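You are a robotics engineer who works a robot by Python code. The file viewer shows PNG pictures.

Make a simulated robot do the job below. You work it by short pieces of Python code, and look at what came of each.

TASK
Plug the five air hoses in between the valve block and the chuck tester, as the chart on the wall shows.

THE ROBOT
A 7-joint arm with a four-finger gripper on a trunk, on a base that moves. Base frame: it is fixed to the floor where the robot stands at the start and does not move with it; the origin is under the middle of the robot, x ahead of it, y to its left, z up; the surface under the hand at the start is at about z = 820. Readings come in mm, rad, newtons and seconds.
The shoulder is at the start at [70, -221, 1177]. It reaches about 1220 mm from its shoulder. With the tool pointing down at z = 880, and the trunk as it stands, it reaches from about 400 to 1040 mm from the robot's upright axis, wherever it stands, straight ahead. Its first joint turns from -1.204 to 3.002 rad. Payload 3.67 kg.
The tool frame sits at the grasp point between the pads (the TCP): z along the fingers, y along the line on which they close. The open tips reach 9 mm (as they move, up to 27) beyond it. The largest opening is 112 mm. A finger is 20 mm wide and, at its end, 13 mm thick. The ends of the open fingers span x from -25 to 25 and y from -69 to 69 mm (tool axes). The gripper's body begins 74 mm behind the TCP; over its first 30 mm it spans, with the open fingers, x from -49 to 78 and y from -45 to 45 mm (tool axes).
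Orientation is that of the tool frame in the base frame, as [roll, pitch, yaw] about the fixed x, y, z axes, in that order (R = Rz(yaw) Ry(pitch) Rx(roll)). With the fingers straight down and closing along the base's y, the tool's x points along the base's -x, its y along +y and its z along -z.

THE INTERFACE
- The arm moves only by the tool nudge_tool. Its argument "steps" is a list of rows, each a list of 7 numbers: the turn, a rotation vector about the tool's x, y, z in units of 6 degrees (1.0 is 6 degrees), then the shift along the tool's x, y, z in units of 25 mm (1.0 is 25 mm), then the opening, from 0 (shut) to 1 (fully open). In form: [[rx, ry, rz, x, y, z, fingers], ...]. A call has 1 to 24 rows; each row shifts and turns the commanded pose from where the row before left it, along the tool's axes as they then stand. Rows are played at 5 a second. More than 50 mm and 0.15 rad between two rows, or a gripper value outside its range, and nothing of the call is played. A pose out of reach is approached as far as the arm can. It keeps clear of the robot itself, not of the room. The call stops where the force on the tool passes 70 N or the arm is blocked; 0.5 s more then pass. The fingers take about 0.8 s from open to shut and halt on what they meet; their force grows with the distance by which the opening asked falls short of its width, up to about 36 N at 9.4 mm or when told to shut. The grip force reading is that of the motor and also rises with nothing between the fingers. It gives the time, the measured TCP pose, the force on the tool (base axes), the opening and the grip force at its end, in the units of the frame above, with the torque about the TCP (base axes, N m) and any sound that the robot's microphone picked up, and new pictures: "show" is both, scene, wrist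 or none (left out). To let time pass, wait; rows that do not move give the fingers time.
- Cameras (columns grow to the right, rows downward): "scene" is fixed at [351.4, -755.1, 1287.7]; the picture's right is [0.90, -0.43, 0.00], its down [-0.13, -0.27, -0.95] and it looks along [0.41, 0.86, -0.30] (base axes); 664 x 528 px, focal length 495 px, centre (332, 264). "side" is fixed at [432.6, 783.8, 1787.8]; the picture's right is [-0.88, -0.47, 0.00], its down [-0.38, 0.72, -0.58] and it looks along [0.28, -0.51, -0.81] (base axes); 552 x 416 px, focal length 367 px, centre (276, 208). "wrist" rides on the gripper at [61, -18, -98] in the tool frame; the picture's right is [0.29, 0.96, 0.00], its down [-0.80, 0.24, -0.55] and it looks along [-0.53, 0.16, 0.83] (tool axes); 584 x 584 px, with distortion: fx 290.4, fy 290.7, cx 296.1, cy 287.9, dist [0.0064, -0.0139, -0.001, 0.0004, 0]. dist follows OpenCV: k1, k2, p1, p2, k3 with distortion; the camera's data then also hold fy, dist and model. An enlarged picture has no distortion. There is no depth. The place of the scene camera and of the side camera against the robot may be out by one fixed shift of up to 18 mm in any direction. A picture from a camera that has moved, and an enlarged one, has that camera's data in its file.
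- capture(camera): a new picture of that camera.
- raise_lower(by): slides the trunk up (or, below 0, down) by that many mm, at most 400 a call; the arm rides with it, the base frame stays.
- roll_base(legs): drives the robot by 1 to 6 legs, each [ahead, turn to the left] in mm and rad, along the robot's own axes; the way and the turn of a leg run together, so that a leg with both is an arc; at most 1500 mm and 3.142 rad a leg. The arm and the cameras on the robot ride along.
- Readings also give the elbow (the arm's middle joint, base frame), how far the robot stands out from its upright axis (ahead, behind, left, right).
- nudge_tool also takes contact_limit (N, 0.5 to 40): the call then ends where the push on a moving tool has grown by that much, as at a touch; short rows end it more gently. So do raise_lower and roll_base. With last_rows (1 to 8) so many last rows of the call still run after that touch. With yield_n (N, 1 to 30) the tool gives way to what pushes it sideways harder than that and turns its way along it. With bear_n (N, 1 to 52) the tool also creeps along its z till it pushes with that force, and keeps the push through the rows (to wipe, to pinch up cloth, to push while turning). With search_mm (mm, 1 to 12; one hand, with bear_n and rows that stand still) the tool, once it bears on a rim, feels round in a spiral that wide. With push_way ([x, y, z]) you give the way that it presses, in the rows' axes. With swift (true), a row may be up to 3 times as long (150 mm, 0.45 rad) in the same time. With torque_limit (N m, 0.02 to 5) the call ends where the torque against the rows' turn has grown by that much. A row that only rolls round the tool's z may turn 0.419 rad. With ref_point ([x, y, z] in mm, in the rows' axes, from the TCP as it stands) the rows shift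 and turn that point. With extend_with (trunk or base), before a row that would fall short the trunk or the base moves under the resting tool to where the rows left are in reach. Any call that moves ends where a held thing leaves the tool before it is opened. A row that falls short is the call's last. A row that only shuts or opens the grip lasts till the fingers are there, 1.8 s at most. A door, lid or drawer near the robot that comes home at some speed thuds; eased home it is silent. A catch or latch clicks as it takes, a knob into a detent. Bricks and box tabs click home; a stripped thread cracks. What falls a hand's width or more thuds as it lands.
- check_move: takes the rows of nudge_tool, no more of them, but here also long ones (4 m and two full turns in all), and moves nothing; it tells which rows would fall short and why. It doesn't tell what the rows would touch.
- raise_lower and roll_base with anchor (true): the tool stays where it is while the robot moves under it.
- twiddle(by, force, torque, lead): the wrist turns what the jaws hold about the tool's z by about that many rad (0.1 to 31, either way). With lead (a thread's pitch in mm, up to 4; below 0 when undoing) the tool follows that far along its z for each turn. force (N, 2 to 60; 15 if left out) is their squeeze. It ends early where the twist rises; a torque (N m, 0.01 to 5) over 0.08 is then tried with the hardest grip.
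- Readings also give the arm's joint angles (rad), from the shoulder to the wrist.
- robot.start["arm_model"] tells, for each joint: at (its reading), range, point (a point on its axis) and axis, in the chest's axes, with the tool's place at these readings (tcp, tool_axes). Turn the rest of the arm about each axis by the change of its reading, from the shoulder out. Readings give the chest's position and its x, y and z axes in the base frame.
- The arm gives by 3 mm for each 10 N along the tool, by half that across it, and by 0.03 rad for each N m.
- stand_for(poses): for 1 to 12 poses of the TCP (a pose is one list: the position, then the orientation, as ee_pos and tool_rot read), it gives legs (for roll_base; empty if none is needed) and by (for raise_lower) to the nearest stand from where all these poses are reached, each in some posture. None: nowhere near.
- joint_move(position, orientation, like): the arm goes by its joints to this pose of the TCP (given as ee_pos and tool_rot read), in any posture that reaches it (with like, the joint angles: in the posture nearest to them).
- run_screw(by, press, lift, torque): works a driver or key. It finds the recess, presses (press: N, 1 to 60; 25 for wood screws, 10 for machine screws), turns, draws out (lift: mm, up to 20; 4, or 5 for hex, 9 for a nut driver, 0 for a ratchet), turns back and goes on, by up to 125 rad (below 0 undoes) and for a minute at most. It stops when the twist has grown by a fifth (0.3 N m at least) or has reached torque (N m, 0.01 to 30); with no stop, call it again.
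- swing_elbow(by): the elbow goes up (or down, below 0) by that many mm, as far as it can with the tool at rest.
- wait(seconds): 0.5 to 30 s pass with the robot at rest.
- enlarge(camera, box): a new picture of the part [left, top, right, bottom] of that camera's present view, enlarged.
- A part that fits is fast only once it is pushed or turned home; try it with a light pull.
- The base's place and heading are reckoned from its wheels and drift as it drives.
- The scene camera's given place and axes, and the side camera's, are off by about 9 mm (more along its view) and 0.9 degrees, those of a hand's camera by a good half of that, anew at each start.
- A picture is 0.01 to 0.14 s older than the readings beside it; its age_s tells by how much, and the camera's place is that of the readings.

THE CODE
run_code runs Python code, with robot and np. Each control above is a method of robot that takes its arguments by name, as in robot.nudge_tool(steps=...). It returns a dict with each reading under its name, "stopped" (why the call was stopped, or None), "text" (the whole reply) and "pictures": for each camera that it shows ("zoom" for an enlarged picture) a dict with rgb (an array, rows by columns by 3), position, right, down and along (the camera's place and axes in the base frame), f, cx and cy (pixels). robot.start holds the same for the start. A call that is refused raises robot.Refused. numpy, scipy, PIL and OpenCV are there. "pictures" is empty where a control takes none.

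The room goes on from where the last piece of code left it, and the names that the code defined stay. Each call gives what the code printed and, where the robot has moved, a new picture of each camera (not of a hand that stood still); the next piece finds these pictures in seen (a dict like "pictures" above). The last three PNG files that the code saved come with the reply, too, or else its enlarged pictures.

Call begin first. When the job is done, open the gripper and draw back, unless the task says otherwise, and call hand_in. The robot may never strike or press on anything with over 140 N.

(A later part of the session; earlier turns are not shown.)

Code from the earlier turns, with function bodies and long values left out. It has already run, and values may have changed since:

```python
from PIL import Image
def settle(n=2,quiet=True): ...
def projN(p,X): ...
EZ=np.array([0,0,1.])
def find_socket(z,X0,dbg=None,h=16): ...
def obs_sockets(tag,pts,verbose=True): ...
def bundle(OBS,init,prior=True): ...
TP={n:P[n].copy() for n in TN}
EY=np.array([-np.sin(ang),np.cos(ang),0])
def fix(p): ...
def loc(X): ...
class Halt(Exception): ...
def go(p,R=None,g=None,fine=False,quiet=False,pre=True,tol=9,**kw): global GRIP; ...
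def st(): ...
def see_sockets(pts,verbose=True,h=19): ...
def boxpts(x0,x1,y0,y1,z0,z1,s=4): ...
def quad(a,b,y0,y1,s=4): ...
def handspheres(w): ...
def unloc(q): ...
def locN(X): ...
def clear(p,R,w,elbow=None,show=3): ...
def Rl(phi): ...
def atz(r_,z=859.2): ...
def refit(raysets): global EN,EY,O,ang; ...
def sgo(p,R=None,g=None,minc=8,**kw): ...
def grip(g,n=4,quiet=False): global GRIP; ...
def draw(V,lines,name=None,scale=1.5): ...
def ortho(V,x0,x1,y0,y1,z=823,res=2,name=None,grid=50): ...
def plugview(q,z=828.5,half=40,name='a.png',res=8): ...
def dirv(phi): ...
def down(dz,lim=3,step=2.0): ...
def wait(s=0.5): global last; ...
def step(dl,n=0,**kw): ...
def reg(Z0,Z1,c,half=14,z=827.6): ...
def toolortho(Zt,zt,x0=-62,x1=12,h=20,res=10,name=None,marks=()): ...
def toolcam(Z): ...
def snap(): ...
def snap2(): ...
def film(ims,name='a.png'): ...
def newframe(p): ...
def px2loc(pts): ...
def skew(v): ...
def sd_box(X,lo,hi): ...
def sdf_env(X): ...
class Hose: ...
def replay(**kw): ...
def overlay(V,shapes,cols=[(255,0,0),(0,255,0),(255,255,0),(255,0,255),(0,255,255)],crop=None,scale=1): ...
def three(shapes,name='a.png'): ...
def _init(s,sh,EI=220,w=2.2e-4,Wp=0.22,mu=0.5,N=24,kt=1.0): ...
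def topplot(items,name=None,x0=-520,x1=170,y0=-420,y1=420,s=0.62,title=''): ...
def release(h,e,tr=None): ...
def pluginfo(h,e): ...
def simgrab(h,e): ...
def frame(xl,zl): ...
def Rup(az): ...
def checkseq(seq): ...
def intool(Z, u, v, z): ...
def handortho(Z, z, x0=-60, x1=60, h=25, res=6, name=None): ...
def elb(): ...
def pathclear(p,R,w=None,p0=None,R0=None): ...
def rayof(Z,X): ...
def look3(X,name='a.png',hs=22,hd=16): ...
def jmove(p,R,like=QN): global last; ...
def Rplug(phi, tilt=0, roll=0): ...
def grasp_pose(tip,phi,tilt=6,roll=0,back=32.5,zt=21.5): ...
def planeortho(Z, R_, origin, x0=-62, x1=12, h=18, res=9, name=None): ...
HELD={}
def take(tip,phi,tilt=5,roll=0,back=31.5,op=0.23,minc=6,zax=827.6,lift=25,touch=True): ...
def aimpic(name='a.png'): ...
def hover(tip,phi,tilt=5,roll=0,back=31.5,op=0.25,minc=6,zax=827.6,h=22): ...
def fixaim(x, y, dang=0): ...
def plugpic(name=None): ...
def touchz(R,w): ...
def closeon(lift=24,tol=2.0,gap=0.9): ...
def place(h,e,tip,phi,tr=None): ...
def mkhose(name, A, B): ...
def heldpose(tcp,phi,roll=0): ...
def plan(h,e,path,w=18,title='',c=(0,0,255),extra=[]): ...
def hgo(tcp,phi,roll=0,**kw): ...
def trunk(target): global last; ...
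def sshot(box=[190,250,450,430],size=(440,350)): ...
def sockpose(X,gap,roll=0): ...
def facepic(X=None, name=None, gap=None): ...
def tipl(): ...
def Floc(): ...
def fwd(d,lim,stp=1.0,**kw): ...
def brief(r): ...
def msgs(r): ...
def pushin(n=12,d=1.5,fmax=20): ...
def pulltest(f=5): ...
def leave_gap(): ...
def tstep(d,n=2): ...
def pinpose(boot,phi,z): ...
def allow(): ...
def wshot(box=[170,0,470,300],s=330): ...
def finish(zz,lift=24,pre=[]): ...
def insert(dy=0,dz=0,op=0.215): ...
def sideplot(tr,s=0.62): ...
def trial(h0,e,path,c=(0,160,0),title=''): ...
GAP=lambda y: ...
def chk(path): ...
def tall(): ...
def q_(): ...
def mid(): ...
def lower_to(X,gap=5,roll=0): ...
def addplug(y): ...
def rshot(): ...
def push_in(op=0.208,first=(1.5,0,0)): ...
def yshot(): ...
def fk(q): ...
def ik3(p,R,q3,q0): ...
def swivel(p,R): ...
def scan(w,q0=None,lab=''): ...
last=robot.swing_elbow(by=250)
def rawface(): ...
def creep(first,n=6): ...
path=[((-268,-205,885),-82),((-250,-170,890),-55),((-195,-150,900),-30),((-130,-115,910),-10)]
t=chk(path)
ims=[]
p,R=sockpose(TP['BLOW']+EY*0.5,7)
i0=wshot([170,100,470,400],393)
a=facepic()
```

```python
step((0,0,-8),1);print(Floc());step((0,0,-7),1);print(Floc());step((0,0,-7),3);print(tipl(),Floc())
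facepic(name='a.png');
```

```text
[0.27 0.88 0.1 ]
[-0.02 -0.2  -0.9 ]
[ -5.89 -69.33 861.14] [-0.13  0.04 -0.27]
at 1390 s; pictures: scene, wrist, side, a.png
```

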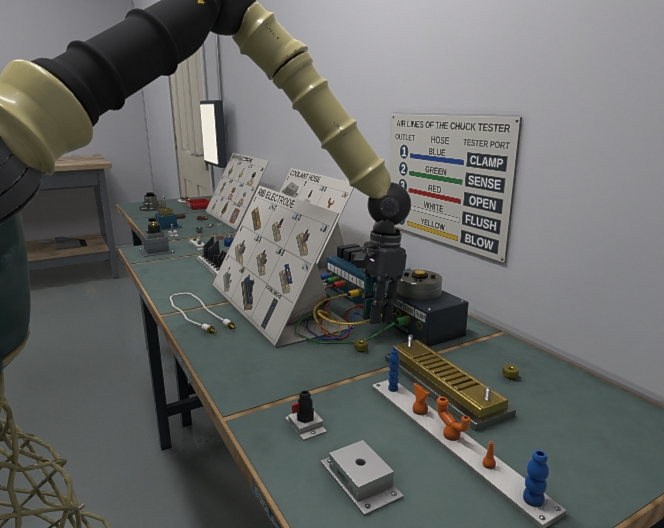

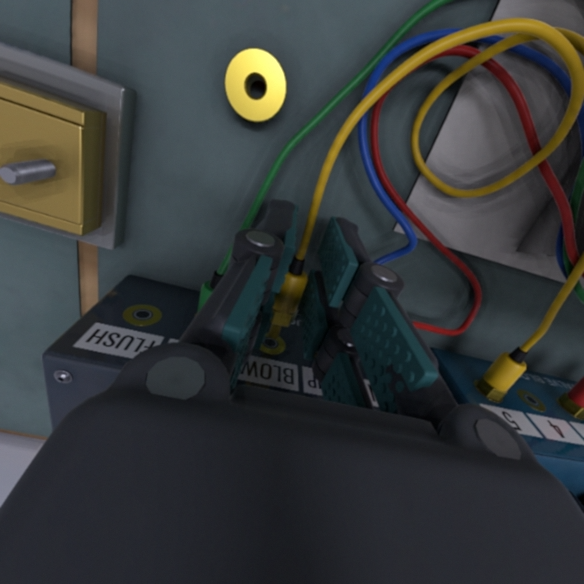

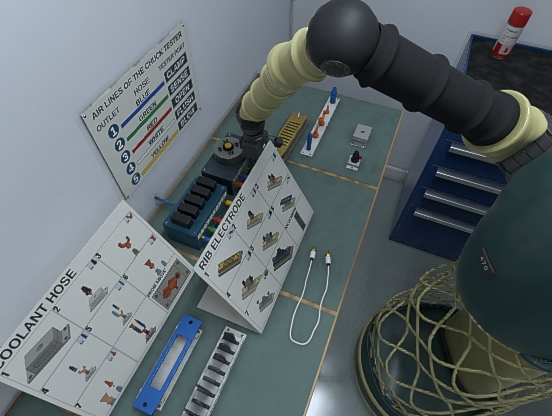

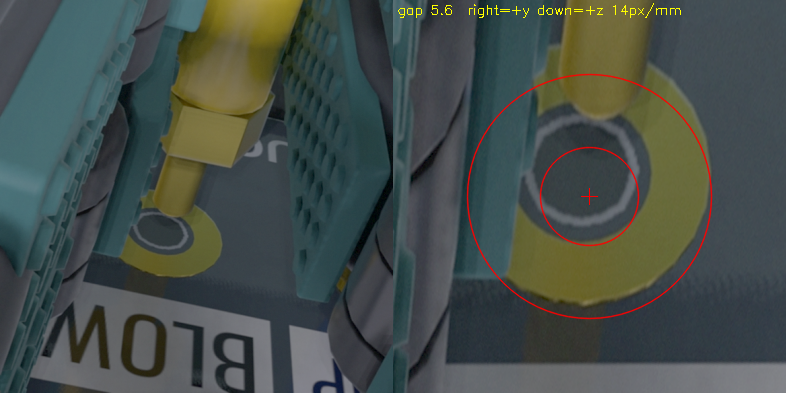

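```python
creep((2.5,-0.4,-0.8),n=5)
```

```text
0 [ -4.73 -71.12 860.24] [-0.15 -0.01 -0.1 ]
1 [ -3.35 -70.23 859.64] [-0.23  0.2   0.33]
2 [ -2.96 -70.36 860.14] [-0.13  0.1  -0.25]
3 [ -0.06 -70.48 860.54] [ 0.39 -0.15 -0.16]
4 [ -0.07 -70.58 860.54] [-0.49 -0.21 -0.24]
at 1395 s; pictures: scene, wrist, side, b.png, a.png
```

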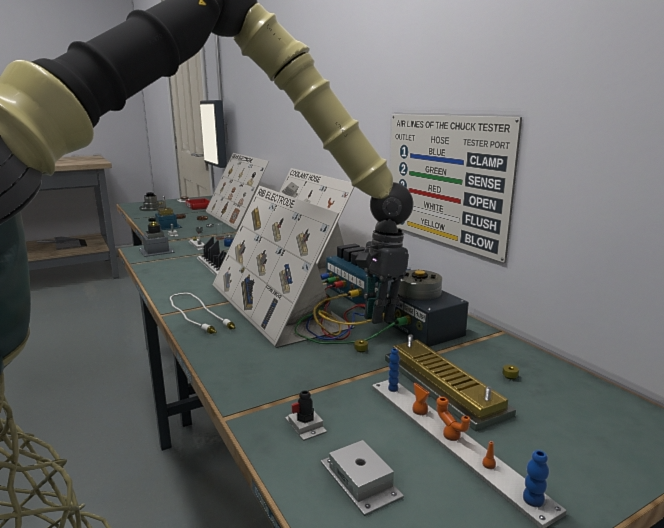

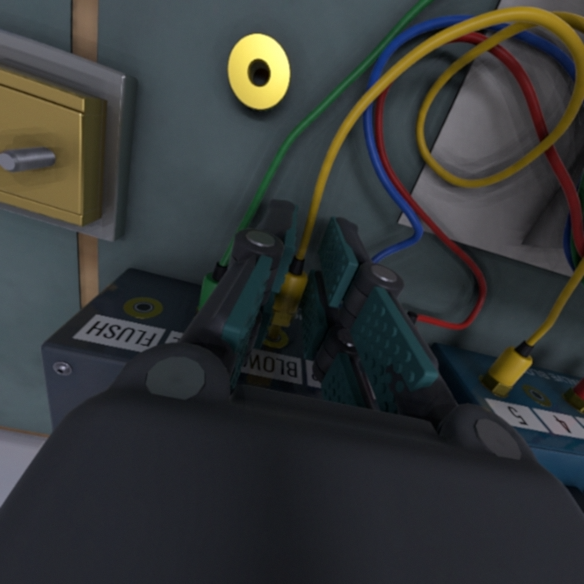

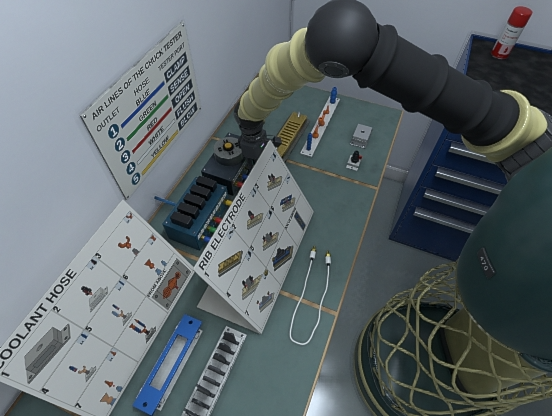

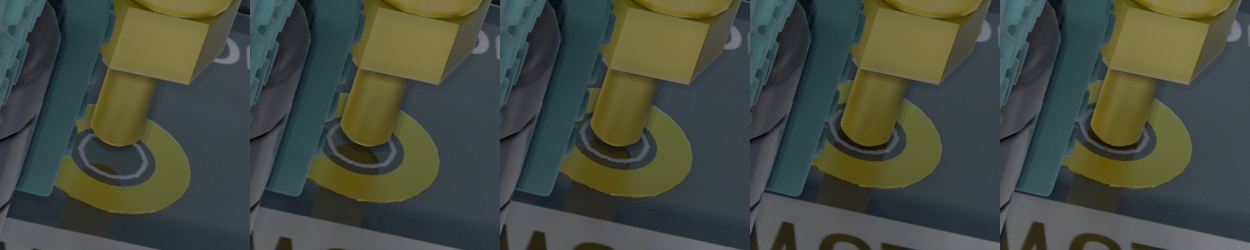

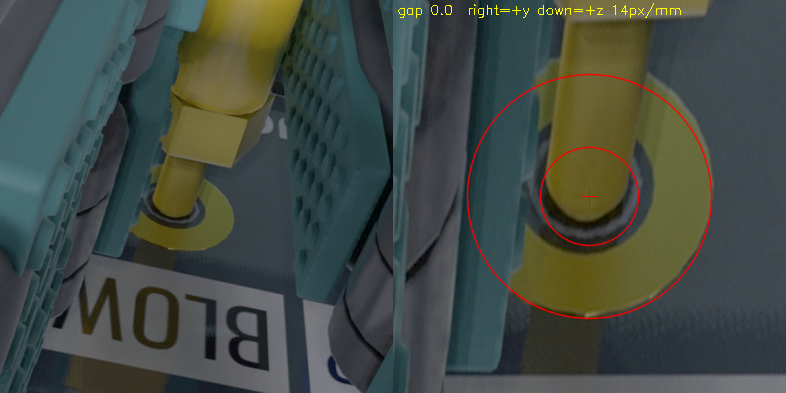

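```python
push_in(op=0.205,first=(1.2,0,0))
```

```text
0 [  0.13 -70.39 861.04] [-0.46  0.3  -0.93] []
1 [  2.85 -68.41 860.44] [-0.75 -0.43 -1.58] []
2 [  2.44 -69.62 859.79] [-2.14 -1.8   0.5 ] []
3 [  3.47 -69.55 860.64] [-3.16 -1.53 -0.79] []
10 [ 11.61 -69.2  861.06] [-9.91  1.24  0.98] ['heard: snap']
home [ 13.91 -69.88 861.04] [-17.93  -0.57   0.19] snap True
pull [ 13.86 -69.79 861.13] [ 5.26  0.53 -1.73] []
relaxed [ 13.86 -69.79 861.13] [-0.33  0.6   1.46]
22.7 [-0.22  0.25  0.22]
at 1419 s; pictures: scene, wrist, side, a.png
```

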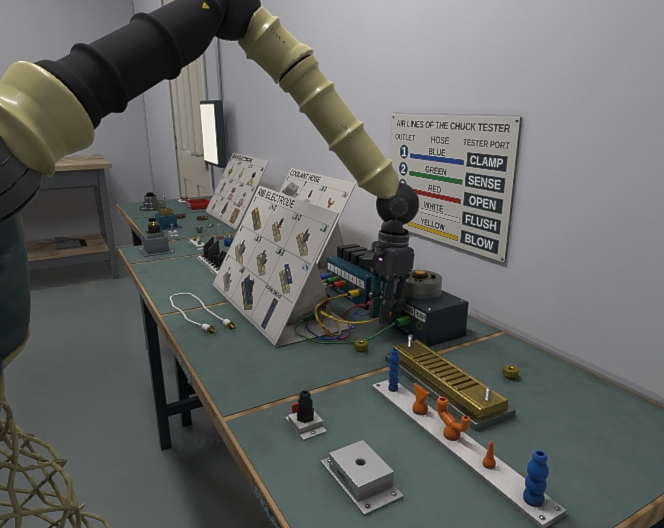

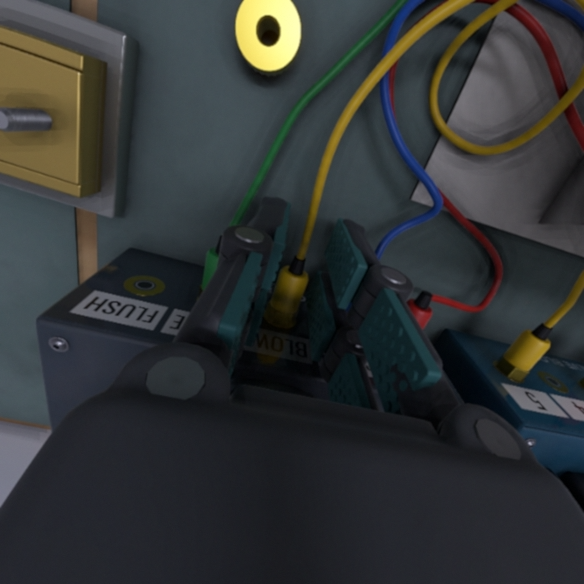

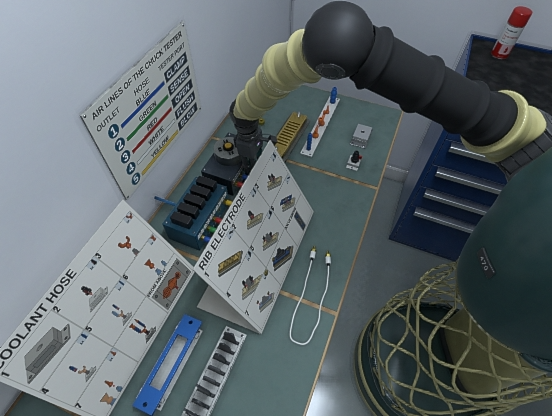

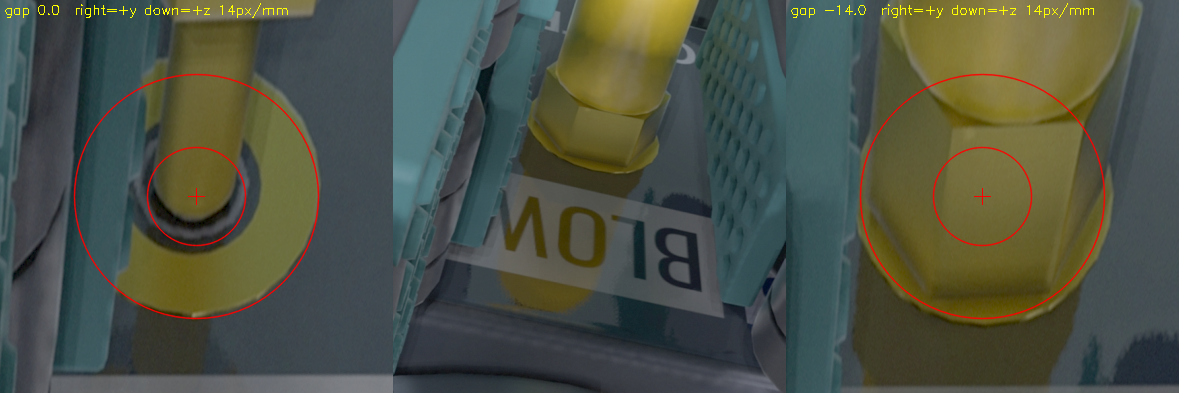

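```python
step((-2,0,12),0);step((-4,0,10),0); step((-8,0,12),1); sgo(unloc((-70,-110,985)),Rplug(10,0),quiet=True)
addplug(-70)
trunk(50)
grip(0.4,4,quiet=True)
seq=[(unloc((-230,-130,1020)),Rplug(0,0)),(unloc((-295,-50,1010)),Rplug(-20,0)),(unloc((-315,80,990)),Rplug(-50,0)),(unloc((-325,150,950)),Rplug(-80,0))]
t=checkseq(seq);print(t);assert 'every row' in t[1]
for p,R in seq: sgo(p,R,step=25,quiet=True);print(np.array(last['joint angles']))
st();elb()
Z=plugview((-335,130),z=827.6,half=55,res=6,name='a.png')
```

```text
(6, 'every row is in reach')
[ 2.43  0.19 -0.49  2.29  0.95 -0.23 -0.98]
[ 2.45  0.2  -0.28  2.42  1.19 -0.03 -0.73]
[ 2.37  0.24  0.09  2.37  1.54  0.23 -0.31]
[2.24 0.2  0.25 2.29 1.47 0.32 0.38]
pos [569.2 263.6 950.3] loc [-325.88  148.45  950.3 ] xdir 104.7 z [ 0. -0. -1.] F [-0.02, 0.05, 0.09] w 45.0 gf 0.0 q [2.24 0.2  0.25 2.29 1.47 0.32 0.38]
elbow [-278.87    4.92 1629.1 ] [(73.1, 'fingers', 'board'), (100.1, 'fingers', 'gusset')] trunk [-790.0, 50.0]
at 1436 s; pictures: scene, wrist, side, a.png
```

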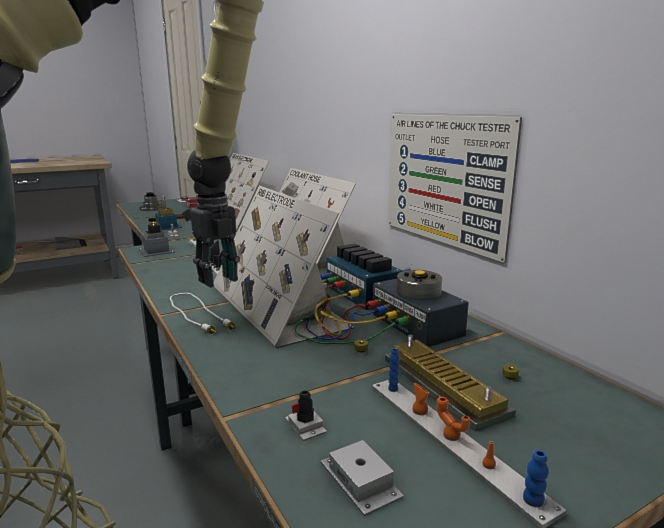

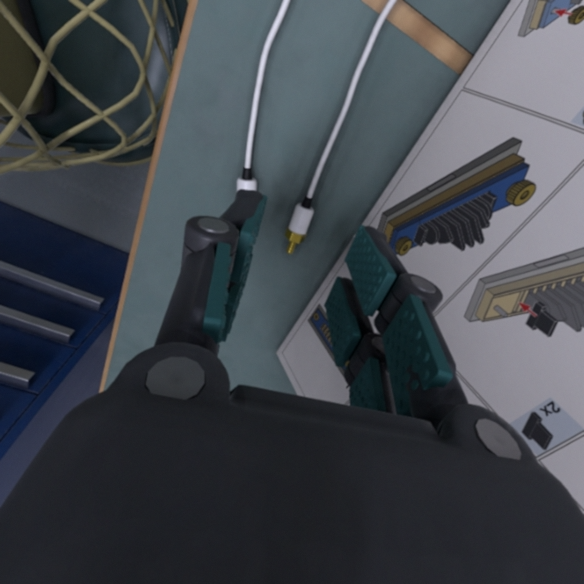

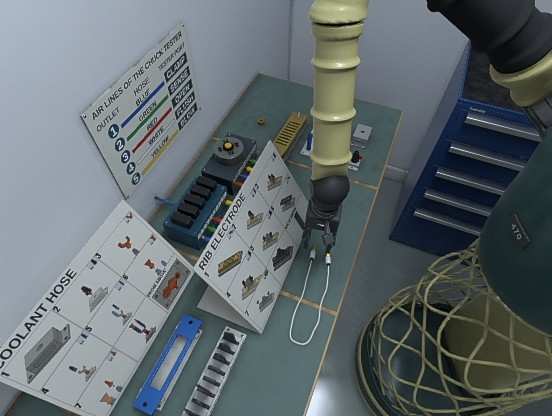

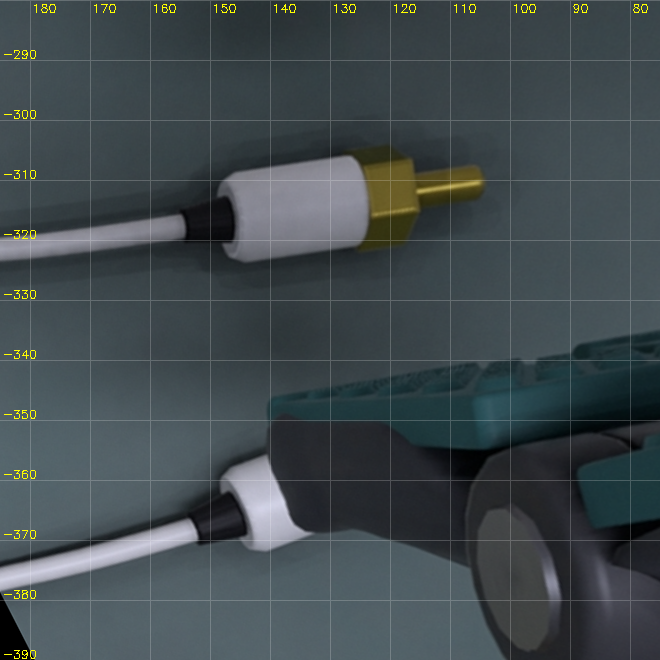

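```python
pg,Rg=grasp_pose((-310.3,105,827.6),-81.5,5,0,31.5)
def family(p,R,q0,rng):
    q=np.array(q0,float)
    for q3 in rng:
        q,c=ik3(p,R,q3,q);print(np.round(q,2),np.round(loc(fk(q)[2])),'%.0e'%c)
family(pg,Rg,last['joint angles'],np.arange(0.4,-0.5,-0.1))
print()
family(pg+EZ*150,Rg,last['joint angles'],np.arange(0.4,-0.5,-0.1))
```

```text
[1.93 0.48 0.4  2.19 1.11 0.51 0.52] [-198.  -99. 1478.] 1e-24
[1.98 0.35 0.3  2.19 1.03 0.39 0.68] [-210.  -42. 1508.] 2e-29
[2.02 0.21 0.2  2.19 0.81 0.26 0.98] [-231.   24. 1533.] 2e-23
[2.05 0.05 0.1  2.19 0.18 0.17 1.71] [-262.   95. 1548.] 1e-23
[ 2.05 -0.11  0.    2.19 -0.66  0.22  2.63] [-302.  167. 1551.] 1e-27
[ 2.05 -0.28 -0.1   2.19 -0.99  0.35  3.06] [-348.  233. 1540.] 2e-30
[ 2.02 -0.42 -0.2   2.19 -1.1   0.49  3.26] [-395.  287. 1519.] 5e-28
[ 1.98 -0.56 -0.3   2.19 -1.14  0.62  3.38] [-439.  330. 1491.] 1e-30
[ 1.93 -0.67 -0.4   2.19 -1.15  0.74  3.46] [-479.  361. 1460.] 5e-18

[2.26 0.52 0.4  2.33 1.53 0.55 0.21] [-255. -150. 1608.] 2e-25
[2.31 0.39 0.3  2.33 1.58 0.39 0.22] [-277.  -93. 1646.] 2e-19
[2.36 0.23 0.2  2.33 1.67 0.22 0.18] [-307.  -24. 1677.] 7e-29
[ 2.38  0.05  0.1   2.33  2.53  0.04 -0.6 ] [-348.   55. 1695.] 2e-27
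[ 2.39 -0.14  0.    2.33  1.44 -0.18  0.55] [-396.  137. 1695.] 2e-30
[ 2.38 -0.33 -0.1   2.33  1.56 -0.38  0.5 ] [-445.  212. 1677.] 7e-26
[ 2.36 -0.49 -0.2   2.33  1.61 -0.56  0.5 ] [-492.  274. 1644.] 6e-19
[ 2.31 -0.63 -0.3   2.33  1.65 -0.72  0.52] [-532.  321. 1605.] 3e-19
[ 2.26 -0.75 -0.4   2.33  1.68 -0.85  0.54] [-564.  355. 1565.] 5e-20
at 1436 s; pictures: none, as the robot has not moved
```

```python
for tr in [150,220,280]:
    dz=tr-last['trunk travel left (down, up)'][1]
    print('trunk',tr)
    q=np.array([2.3,0.0,0.1,2.3,0,-0.25,1.8])
    for q3 in [0.1,0.2,0.3,0.0,-0.1]:
        qq,c=ik3(pg+EZ*dz,Rg,q3,q);print(np.round(qq,2),'%.0e'%c)
```

```text
trunk 150
[2.27 0.05 0.1  2.29 0.49 0.06 1.42] 7e-23
[ 2.24  0.22  0.2   2.29 -1.84 -0.22  3.67] 3e-19
[ 2.2   0.38  0.3   2.29 -1.77 -0.39  3.54] 3e-20
[ 2.28 -0.13  0.    2.29  1.89 -0.17  0.1 ] 7e-31
[ 2.27 -0.31 -0.1   2.29  1.78 -0.36  0.28] 2e-31
trunk 220
[ 2.43  0.05  0.1   2.34 -0.28 -0.07  2.21] 3e-28
[ 2.4   0.23  0.2   2.34 -1.31 -0.23  3.18] 1e-19
[ 2.36  0.39  0.3   2.34 -1.47 -0.4   3.28] 3e-17
[ 2.44 -0.14  0.    2.34  1.26 -0.2   0.72] 5e-25
[ 2.43 -0.33 -0.1   2.34  1.47 -0.39  0.58] 1e-27
trunk 280
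[ 2.57  0.05  0.1   2.36 -0.06 -0.18  2.  ] 6e-23
[ 2.54  0.23  0.2   2.36 -0.9  -0.28  2.79] 2e-26
[ 2.5   0.39  0.3   2.36 -1.19 -0.44  3.05] 2e-18
[ 2.58 -0.15  0.    2.36  0.86 -0.27  1.12] 1e-28
[ 2.57 -0.34 -0.1   2.36  1.21 -0.45  0.83] 8e-31
at 1436 s; pictures: none, as the robot has not moved
```

```python
ph=pg+EZ*270
sgo(ph,Rg,step=25,quiet=True);st()
qq,c=ik3(ph,Rg,0.05,np.array([2.57,0.0,0.05,2.36,0.3,-0.2,1.7]));print(qq,c)
q0=np.array(last['joint angles'])
print([np.round(loc(fk(q0+(qq-q0)*t)[0])) for t in (0.25,0.5,0.75)])
jmove(ph,Rg,like=[float(x) for x in qq])
```

```text
pos [ 579.1  268.9 1119.6] loc [-315.6   152.97 1119.6 ] xdir 103.0 z [-0.02  0.09 -1.  ] F [0.19, -0.13, -0.15] w 45.0 gf 0.0 q [ 2.55  0.5   0.38  2.36  1.99  0.58 -0.13]
[ 2.67 -0.05  0.05  2.36  0.37 -0.29  1.6 ] 2.768886561687256e-29
[array([-276.,  180., 1120.]), array([-272.,  202., 1124.]), array([-293.,  196., 1122.])]
pos [ 578.5  265.5 1120.9] loc [-316.46  149.63 1120.9 ] xdir 102.9 z [-0.02  0.09 -1.  ] F [-0.09, -0.1, -0.06] w 45.0 gf 0.2 q [ 2.67 -0.06  0.04  2.37  0.41 -0.29  1.55]
elbow [-474.58   50.08 1787.7 ] [(144.5, 'fingers', 'board'), (165.8, 'fingers', 'gusset')] trunk [-790.0, 50.0]
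at 1442 s; pictures: scene, wrist, side
```

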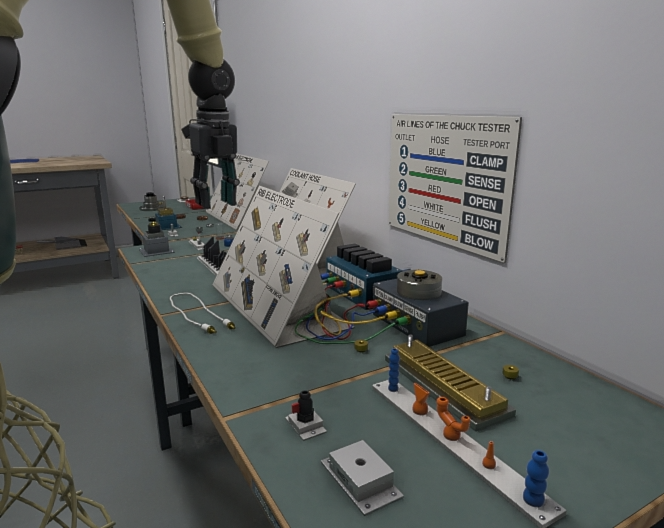

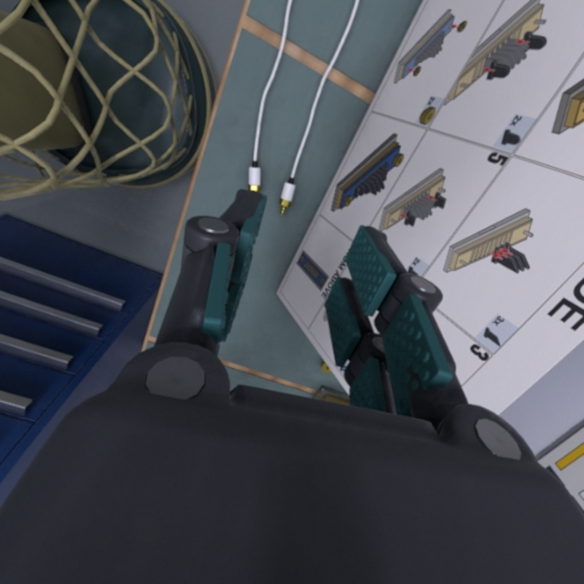

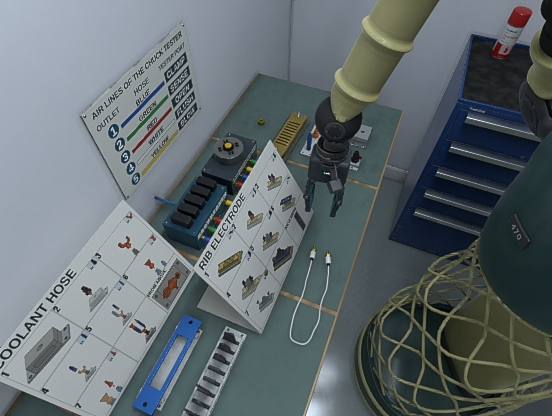

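```python
grip(0.25,4,quiet=True)
last=robot.raise_lower(by=-225);print(last['stopped']);settle();st()
hover((-310.3,105),-81.5,tilt=5,h=24);elb()
```

```text
None
pos [578.8 264.9 895.2] loc [-316.21  149.01  895.2 ] xdir 102.8 z [-0.02  0.09 -1.  ] F [-0.55, -0.12, 0.11] w 28.3 gf 0.1 q [ 2.67 -0.06  0.04  2.36  0.42 -0.29  1.54]
pos [577.5 264.5 872.8] loc [-317.54  148.71  872.8 ] xdir 102.8 z [-0.03  0.08 -1.  ] F [-0.17, 0.12, 0.3] w 28.3 gf 0.0 q [ 2.62 -0.05  0.05  2.36  0.43 -0.25  1.54]
    path clearance (35.9, 'fingers', 'board', 1.0) now [(35.8, 'fingers', 'board')]
at grasp (25.9, 'fingers', 'board', 1.0)
elbow [-453.89   58.22 1551.2 ] [(35.8, 'fingers', 'board'), (61.4, 'body', 'board')] trunk [-565.0, 275.0]
at 1448 s; pictures: scene, wrist, side, a.png
```

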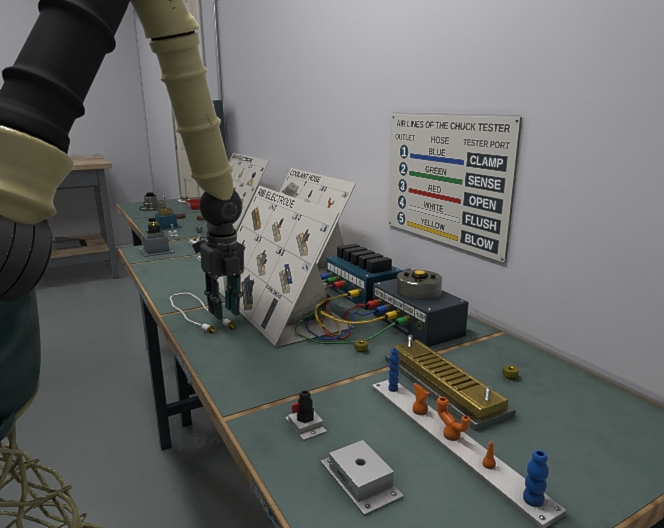

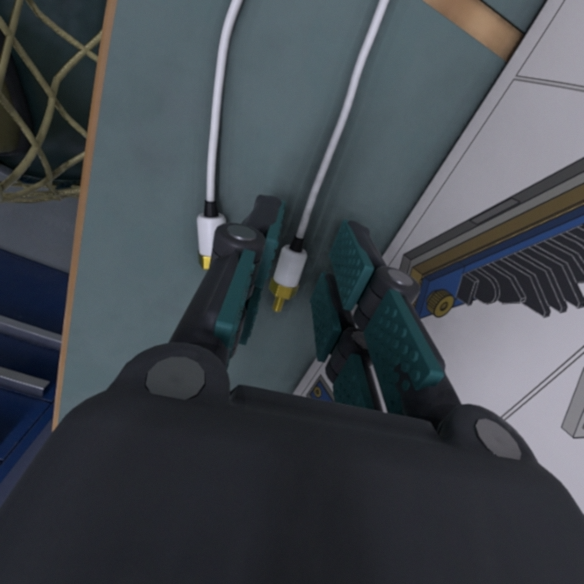

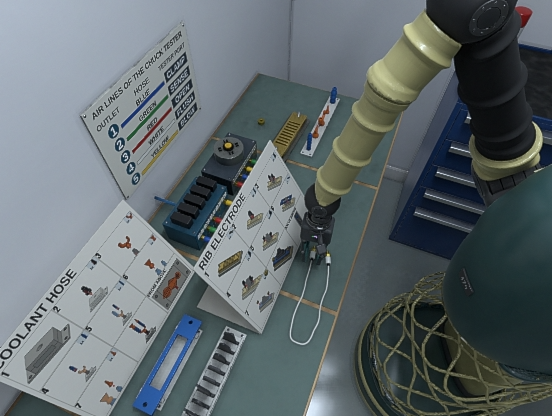

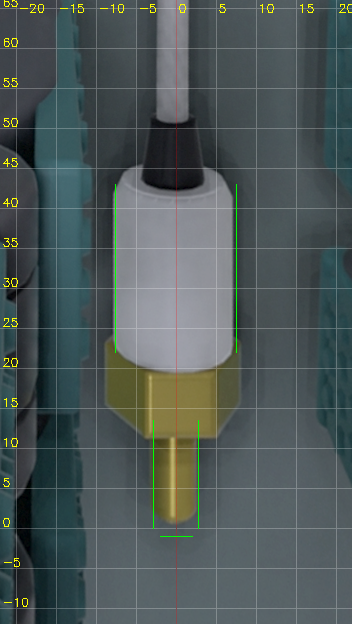

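```python
fixaim(1.3,-0.2,-0.2)
closeon()
```

```text
t 1454.0 F [-0.5, -0.5, 1.1] ['stopped in row 16: the force on the tool changed by as much as was asked; the commanded pose now lies on the r']
touch z 848.1 planned 849.7 [-0.5, -0.5, 1.1]
pos [576.5 266.  851. ] loc [-318.42  150.28  851.  ] xdir 103.1 z [-0.02  0.08 -1.  ] F [0.13, 0.0, 0.01] w 17.9 gf 35.7 q [ 2.57 -0.04  0.06  2.36  0.44 -0.2   1.52]
pos [576.4 266.5 873.6] loc [-318.48  150.79  873.6 ] xdir 103.1 z [-0.02  0.08 -1.  ] F [0.0, -0.31, -0.21] w 17.9 gf 36.0 q [ 2.62 -0.06  0.05  2.36  0.44 -0.25  1.53]
tip in tool [-46.34   1.3   18.26]
at 1460 s; pictures: scene, wrist, side, a.png
```

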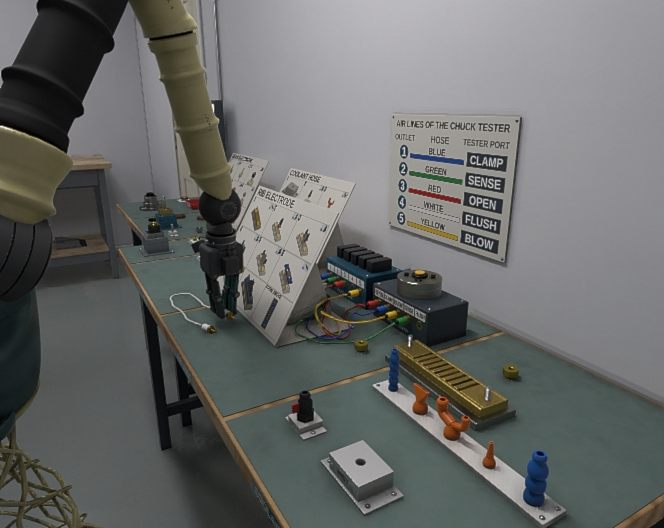

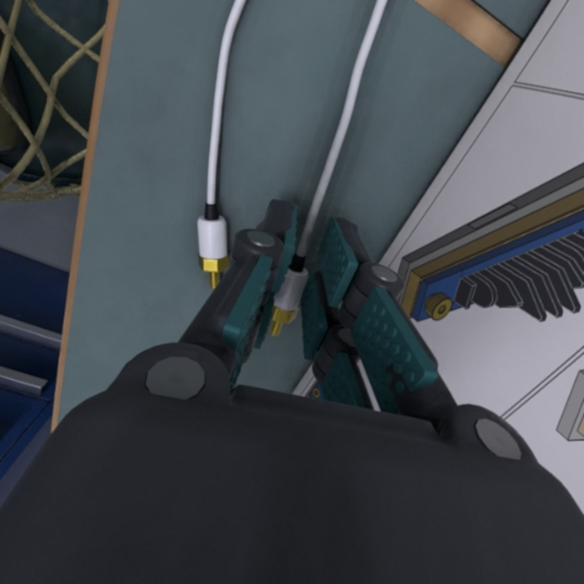

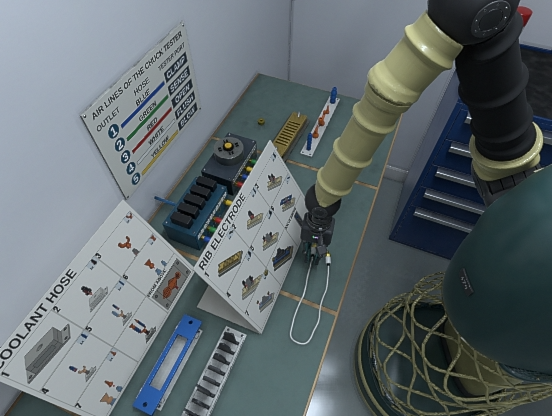

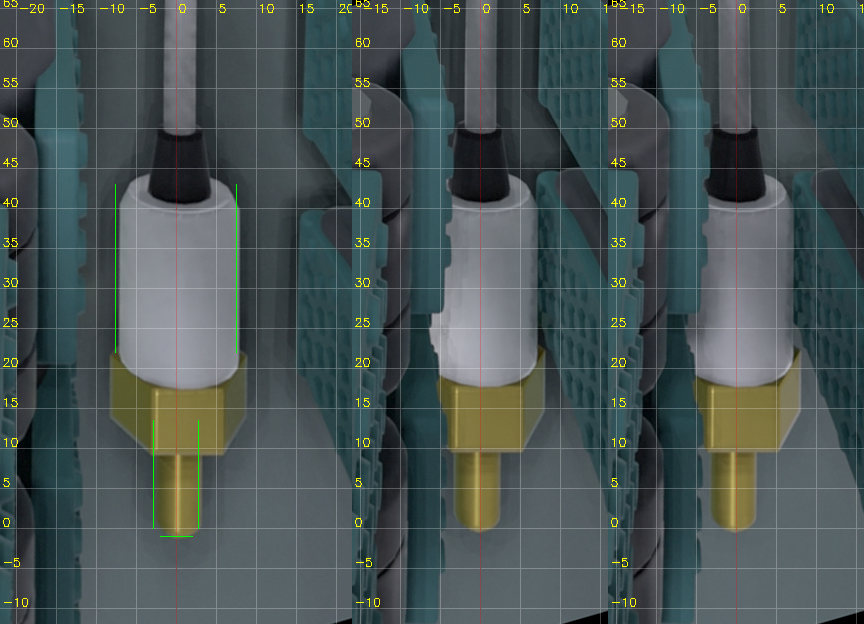

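```python
HELD['o']=HELD['o']+0.5*HELD['B'][:,0]
def up(by):
    global last
    last=robot.raise_lower(by=float(by))
    if last['stopped']: raise Halt(last['stopped'])
    settle()
ims=[]
hgo((-308,170,920),-81,quiet=True,step=8)
for k in range(3):
    up(80);ims.append(yshot())
st();elb()
Image.fromarray(np.hstack(ims)).save('a.png')
for w in [((-325,175,1250),-81),((-340,150,1330),-81),((-345,130,1400),-81),((-340,125,1450),-81),((-300,50,1450),-20),((-250,-80,1450),25)]: scan(w)
```

```text
pos [ 585.9  285.2 1162. ] loc [-307.57  168.7  1162.  ] xdir 103.7 z [-0.02  0.08 -1.  ] F [-0.24, 0.12, -0.22] w 17.9 gf 35.9 q [ 2.71 -0.11  0.05  2.32  0.43 -0.38  1.57]
elbow [-504.4    67.92 1811.3 ] [(166.5, 'fingers', 'board'), (194.7, 'fingers', 'gusset')] trunk [-806.0, 34.0]
((-325, 175, 1250), -81) 777777777.......|2222222222222 2.91
((-340, 150, 1330), -81) 77777777....1111|1112222222222 3.08
((-345, 130, 1400), -81) 777777....111111|1111122222222 3.2
((-340, 125, 1450), -81) 77777....1111111|1111112222222 3.25
((-300, 50, 1450), -20) .........1111111|1111112222222 3.21
((-250, -80, 1450), 25) 666......1111111|1111112222222 3.28
at 1468 s; pictures: scene, wrist, side, a.png
```

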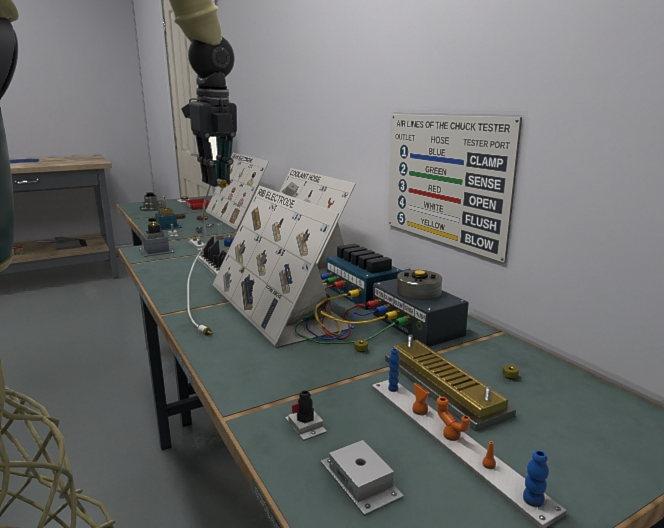

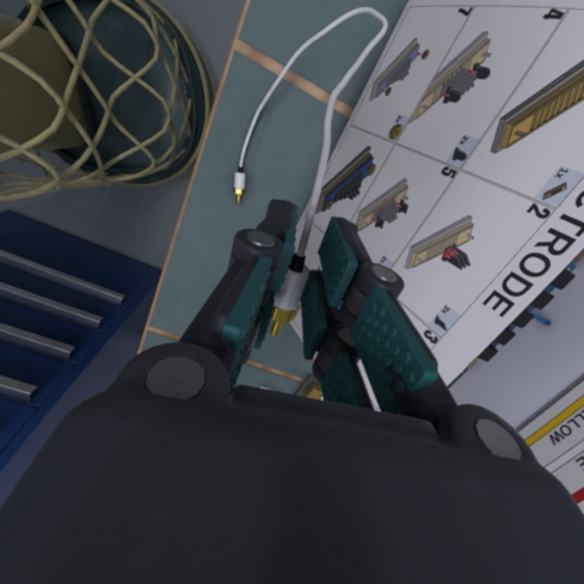

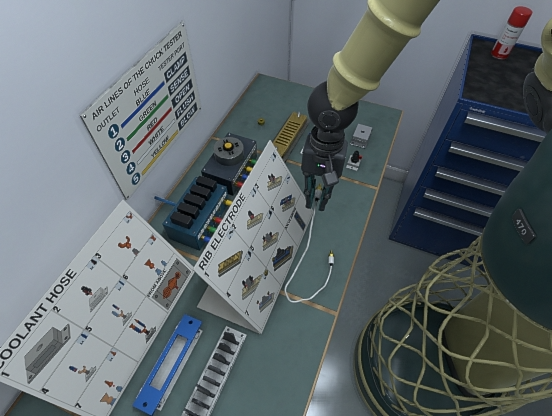

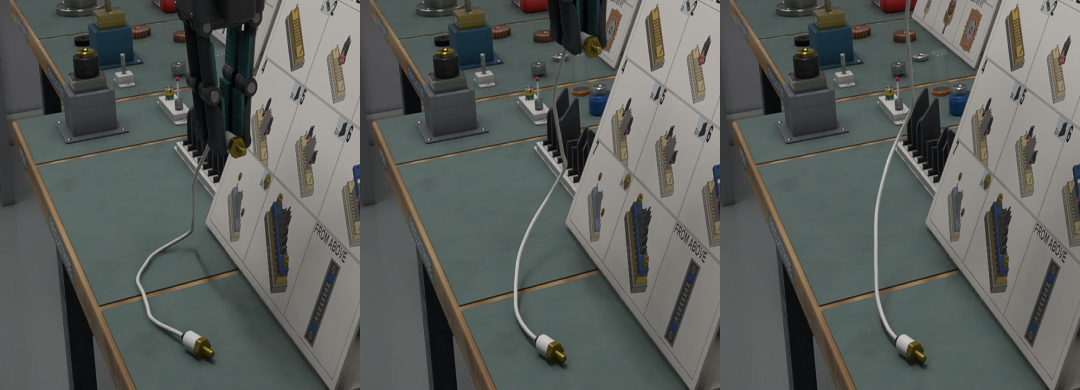

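```python
path=[((-325,165,1250),-72),((-342,145,1330),-62),((-345,130,1400),-55),((-340,122,1455),-50)]
t=chk(path);print(t);assert 'every row' in t[1]
ims=[]
for w in path:
    hgo(*w,quiet=True,step=6);ims.append(yshot());print(np.array(last['joint angles']))
st();elb()
Image.fromarray(np.hstack(ims)).save('a.png')
path=[((-300,50,1460),-10),((-255,-80,1460),25),((-180,-95,1475),30),((-90,-130,1485),30),((-20,-190,1490),25),((30,-210,1490),25)]
print(chk(path))
```

```text
(4, 'every row is in reach')
[ 2.9  -0.12  0.05  2.32  0.35 -0.58  1.51]
[ 2.96  0.45  0.37  2.31 -0.54 -0.87  2.22]
[ 2.96  0.68  0.55  2.25 -0.64 -1.16  2.25]
[ 2.78  0.86  0.89  2.18 -0.76 -1.43  2.34]
pos [ 557.8  236.5 1453.9] loc [-339.33  122.31 1453.9 ] xdir 134.5 z [-0.06  0.06 -1.  ] F [0.01, -0.13, -0.23] w 17.9 gf 35.8 q [ 2.78  0.86  0.89  2.18 -0.76 -1.43  2.34]
elbow [-402.69 -366.87 1687.  ] [(389.9, 'fingers', 'board'), (434.0, 'fingers', 'gusset')] trunk [-806.0, 34.0]
(8, 'every row is in reach')
at 1483 s; pictures: scene, wrist, side, a.png
```

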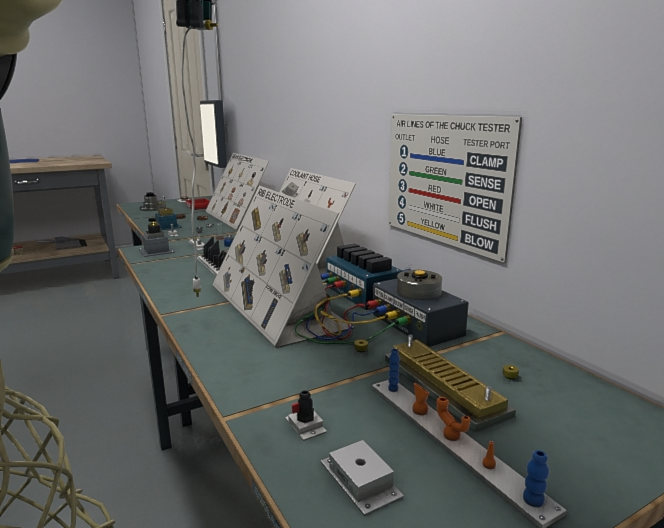

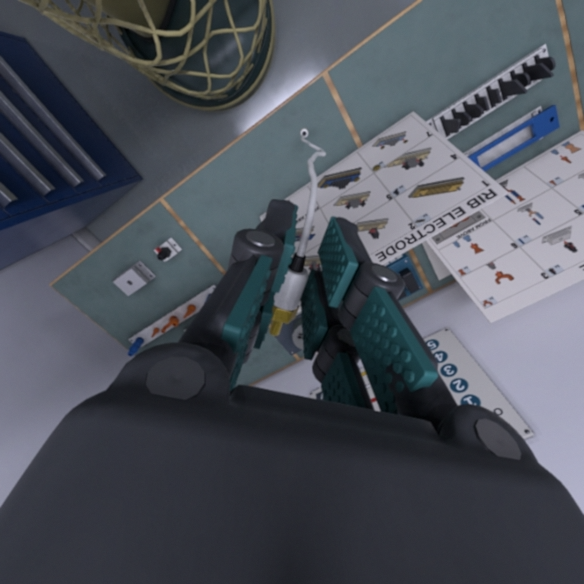

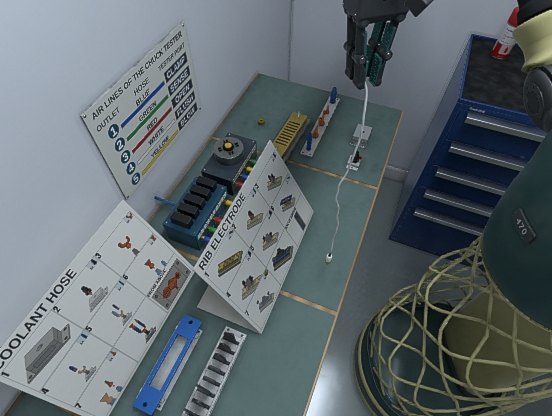

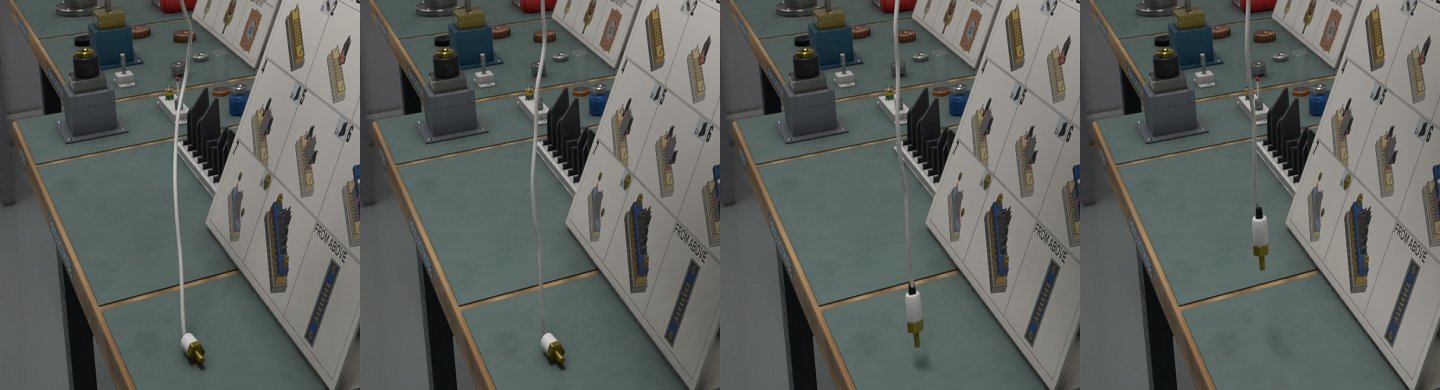

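```python
ims=[]
for w in path:
    hgo(*w,quiet=True,step=9);ims.append(sshot([200,200,560,430],(350,280)));print(np.array(last['joint angles']),loc(last['elbow']))
Image.fromarray(np.hstack(ims[1:5])).save('a.png')
last=robot.swing_elbow(by=250);print(last['stopped']);settle();st();elb()
```

```text
[ 2.65  1.05  1.04  2.13 -0.84 -1.69  1.63] [-371.04 -416.85 1599.9 ]
[ 2.66  1.29  1.07  2.09 -0.98 -1.96  0.87] [-396.38 -491.93 1507.  ]
[ 2.6   1.24  1.07  1.92 -1.06 -1.99  0.64] [-382.31 -475.96 1518.2 ]
[ 2.58  1.19  0.99  1.69 -1.15 -1.99  0.41] [-370.2  -458.04 1537.7 ]
[ 2.58  1.16  0.91  1.48 -1.21 -1.98  0.29] [-365.18 -447.59 1545.3 ]
[ 2.57  1.08  0.83  1.32 -1.2  -1.93  0.15] [-354.82 -423.72 1571.2 ]
None
pos [ 952.6  -65.7 1490.5] loc [  31.09 -209.33 1490.5 ] xdir -150.8 z [-0.08 -0.04 -1.  ] F [-0.48, -0.08, -0.86] w 17.9 gf 36.5 q [ 2.74  0.31 -0.48  1.32 -0.11 -1.4  -0.52]
elbow [-423.31 -156.77 1796.6 ] [(112.9, 'wrist', 'wall'), (115.5, 'body', 'wall')] trunk [-806.0, 34.0]
at 1512 s; pictures: scene, wrist, side, a.png
```

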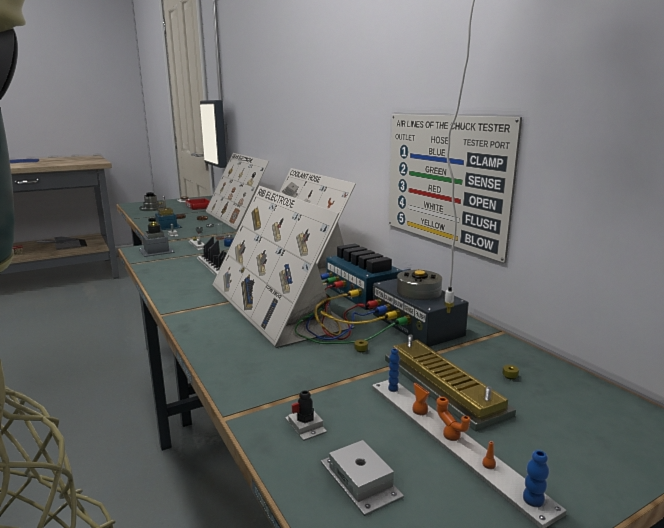

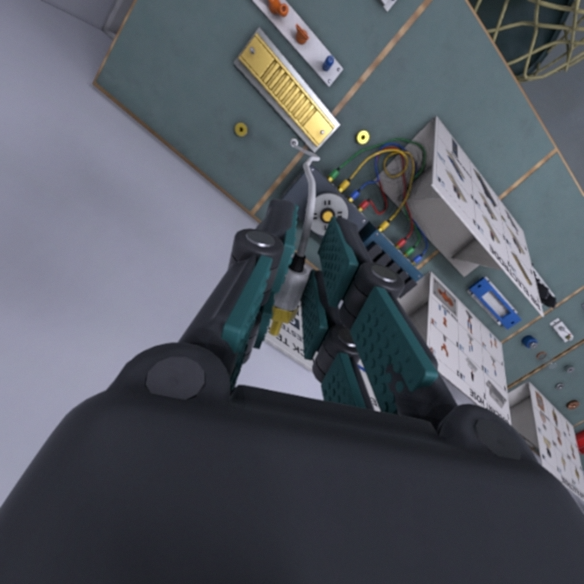

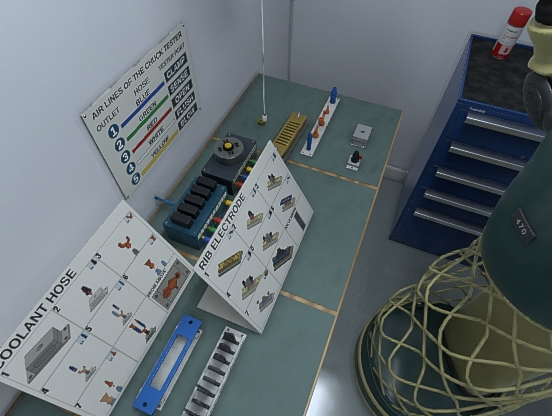

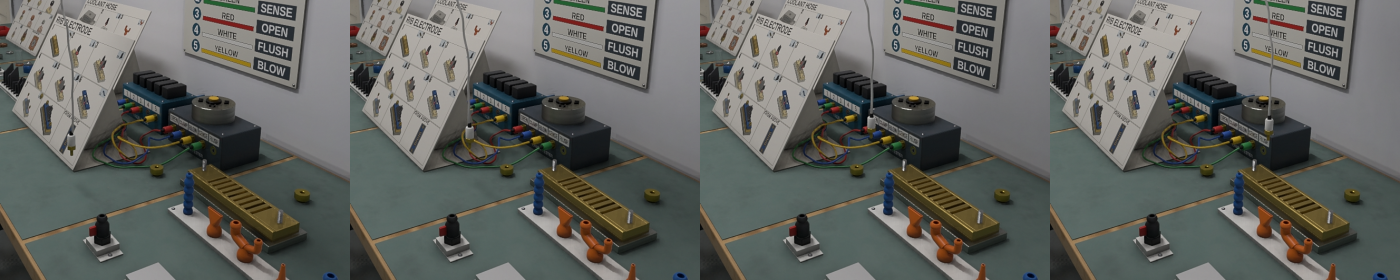

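```python
path=[((-80,-195,1505),25),((-200,-205,1490),25),((-203,-315,1432),25)]
t=chk(path);print(t)
assert 'every row' in t[1]
ims=[]
for w in path:
    hgo(*w,quiet=True,step=8);print(np.array(last['joint angles']))
wait(3);ims.append(tall())
path=[((-206,-315,1392),25),((-210,-215,1380),25),((-212,-125,1358),25),((-208,-115,1300),28),((-150,-95,1260),45)]
t=chk(path);print(t)
assert 'every row' in t[1]
for w in path:
    hgo(*w,quiet=True,step=8);ims.append(tall())
st();elb()
Image.fromarray(np.hstack([ims[0],ims[2],ims[3],ims[5]])).save('a.png')
```

```text
(3, 'every row is in reach')
[ 2.9   0.15 -0.59  1.62 -0.04 -1.31 -0.58]
[ 2.88 -0.16 -0.9   1.92  0.26 -1.25 -0.94]
[ 2.74 -0.08 -1.11  1.93  0.35 -1.15 -1.2 ]
(5, 'every row is in reach')
pos [ 763.7   31.5 1258.1] loc [-149.78  -97.9  1258.1 ] xdir -130.6 z [-0.05 -0.06 -1.  ] F [0.16, -0.27, -0.48] w 17.9 gf 35.9 q [ 2.63 -0.11 -0.62  2.06  0.43 -0.81 -1.17]
elbow [-470.18   61.58 1797.9 ] [(156.2, 'fingers', 'board'), (241.0, 'body', 'board')] trunk [-806.0, 34.0]
at 1544 s; pictures: scene, wrist, side, a.png
```

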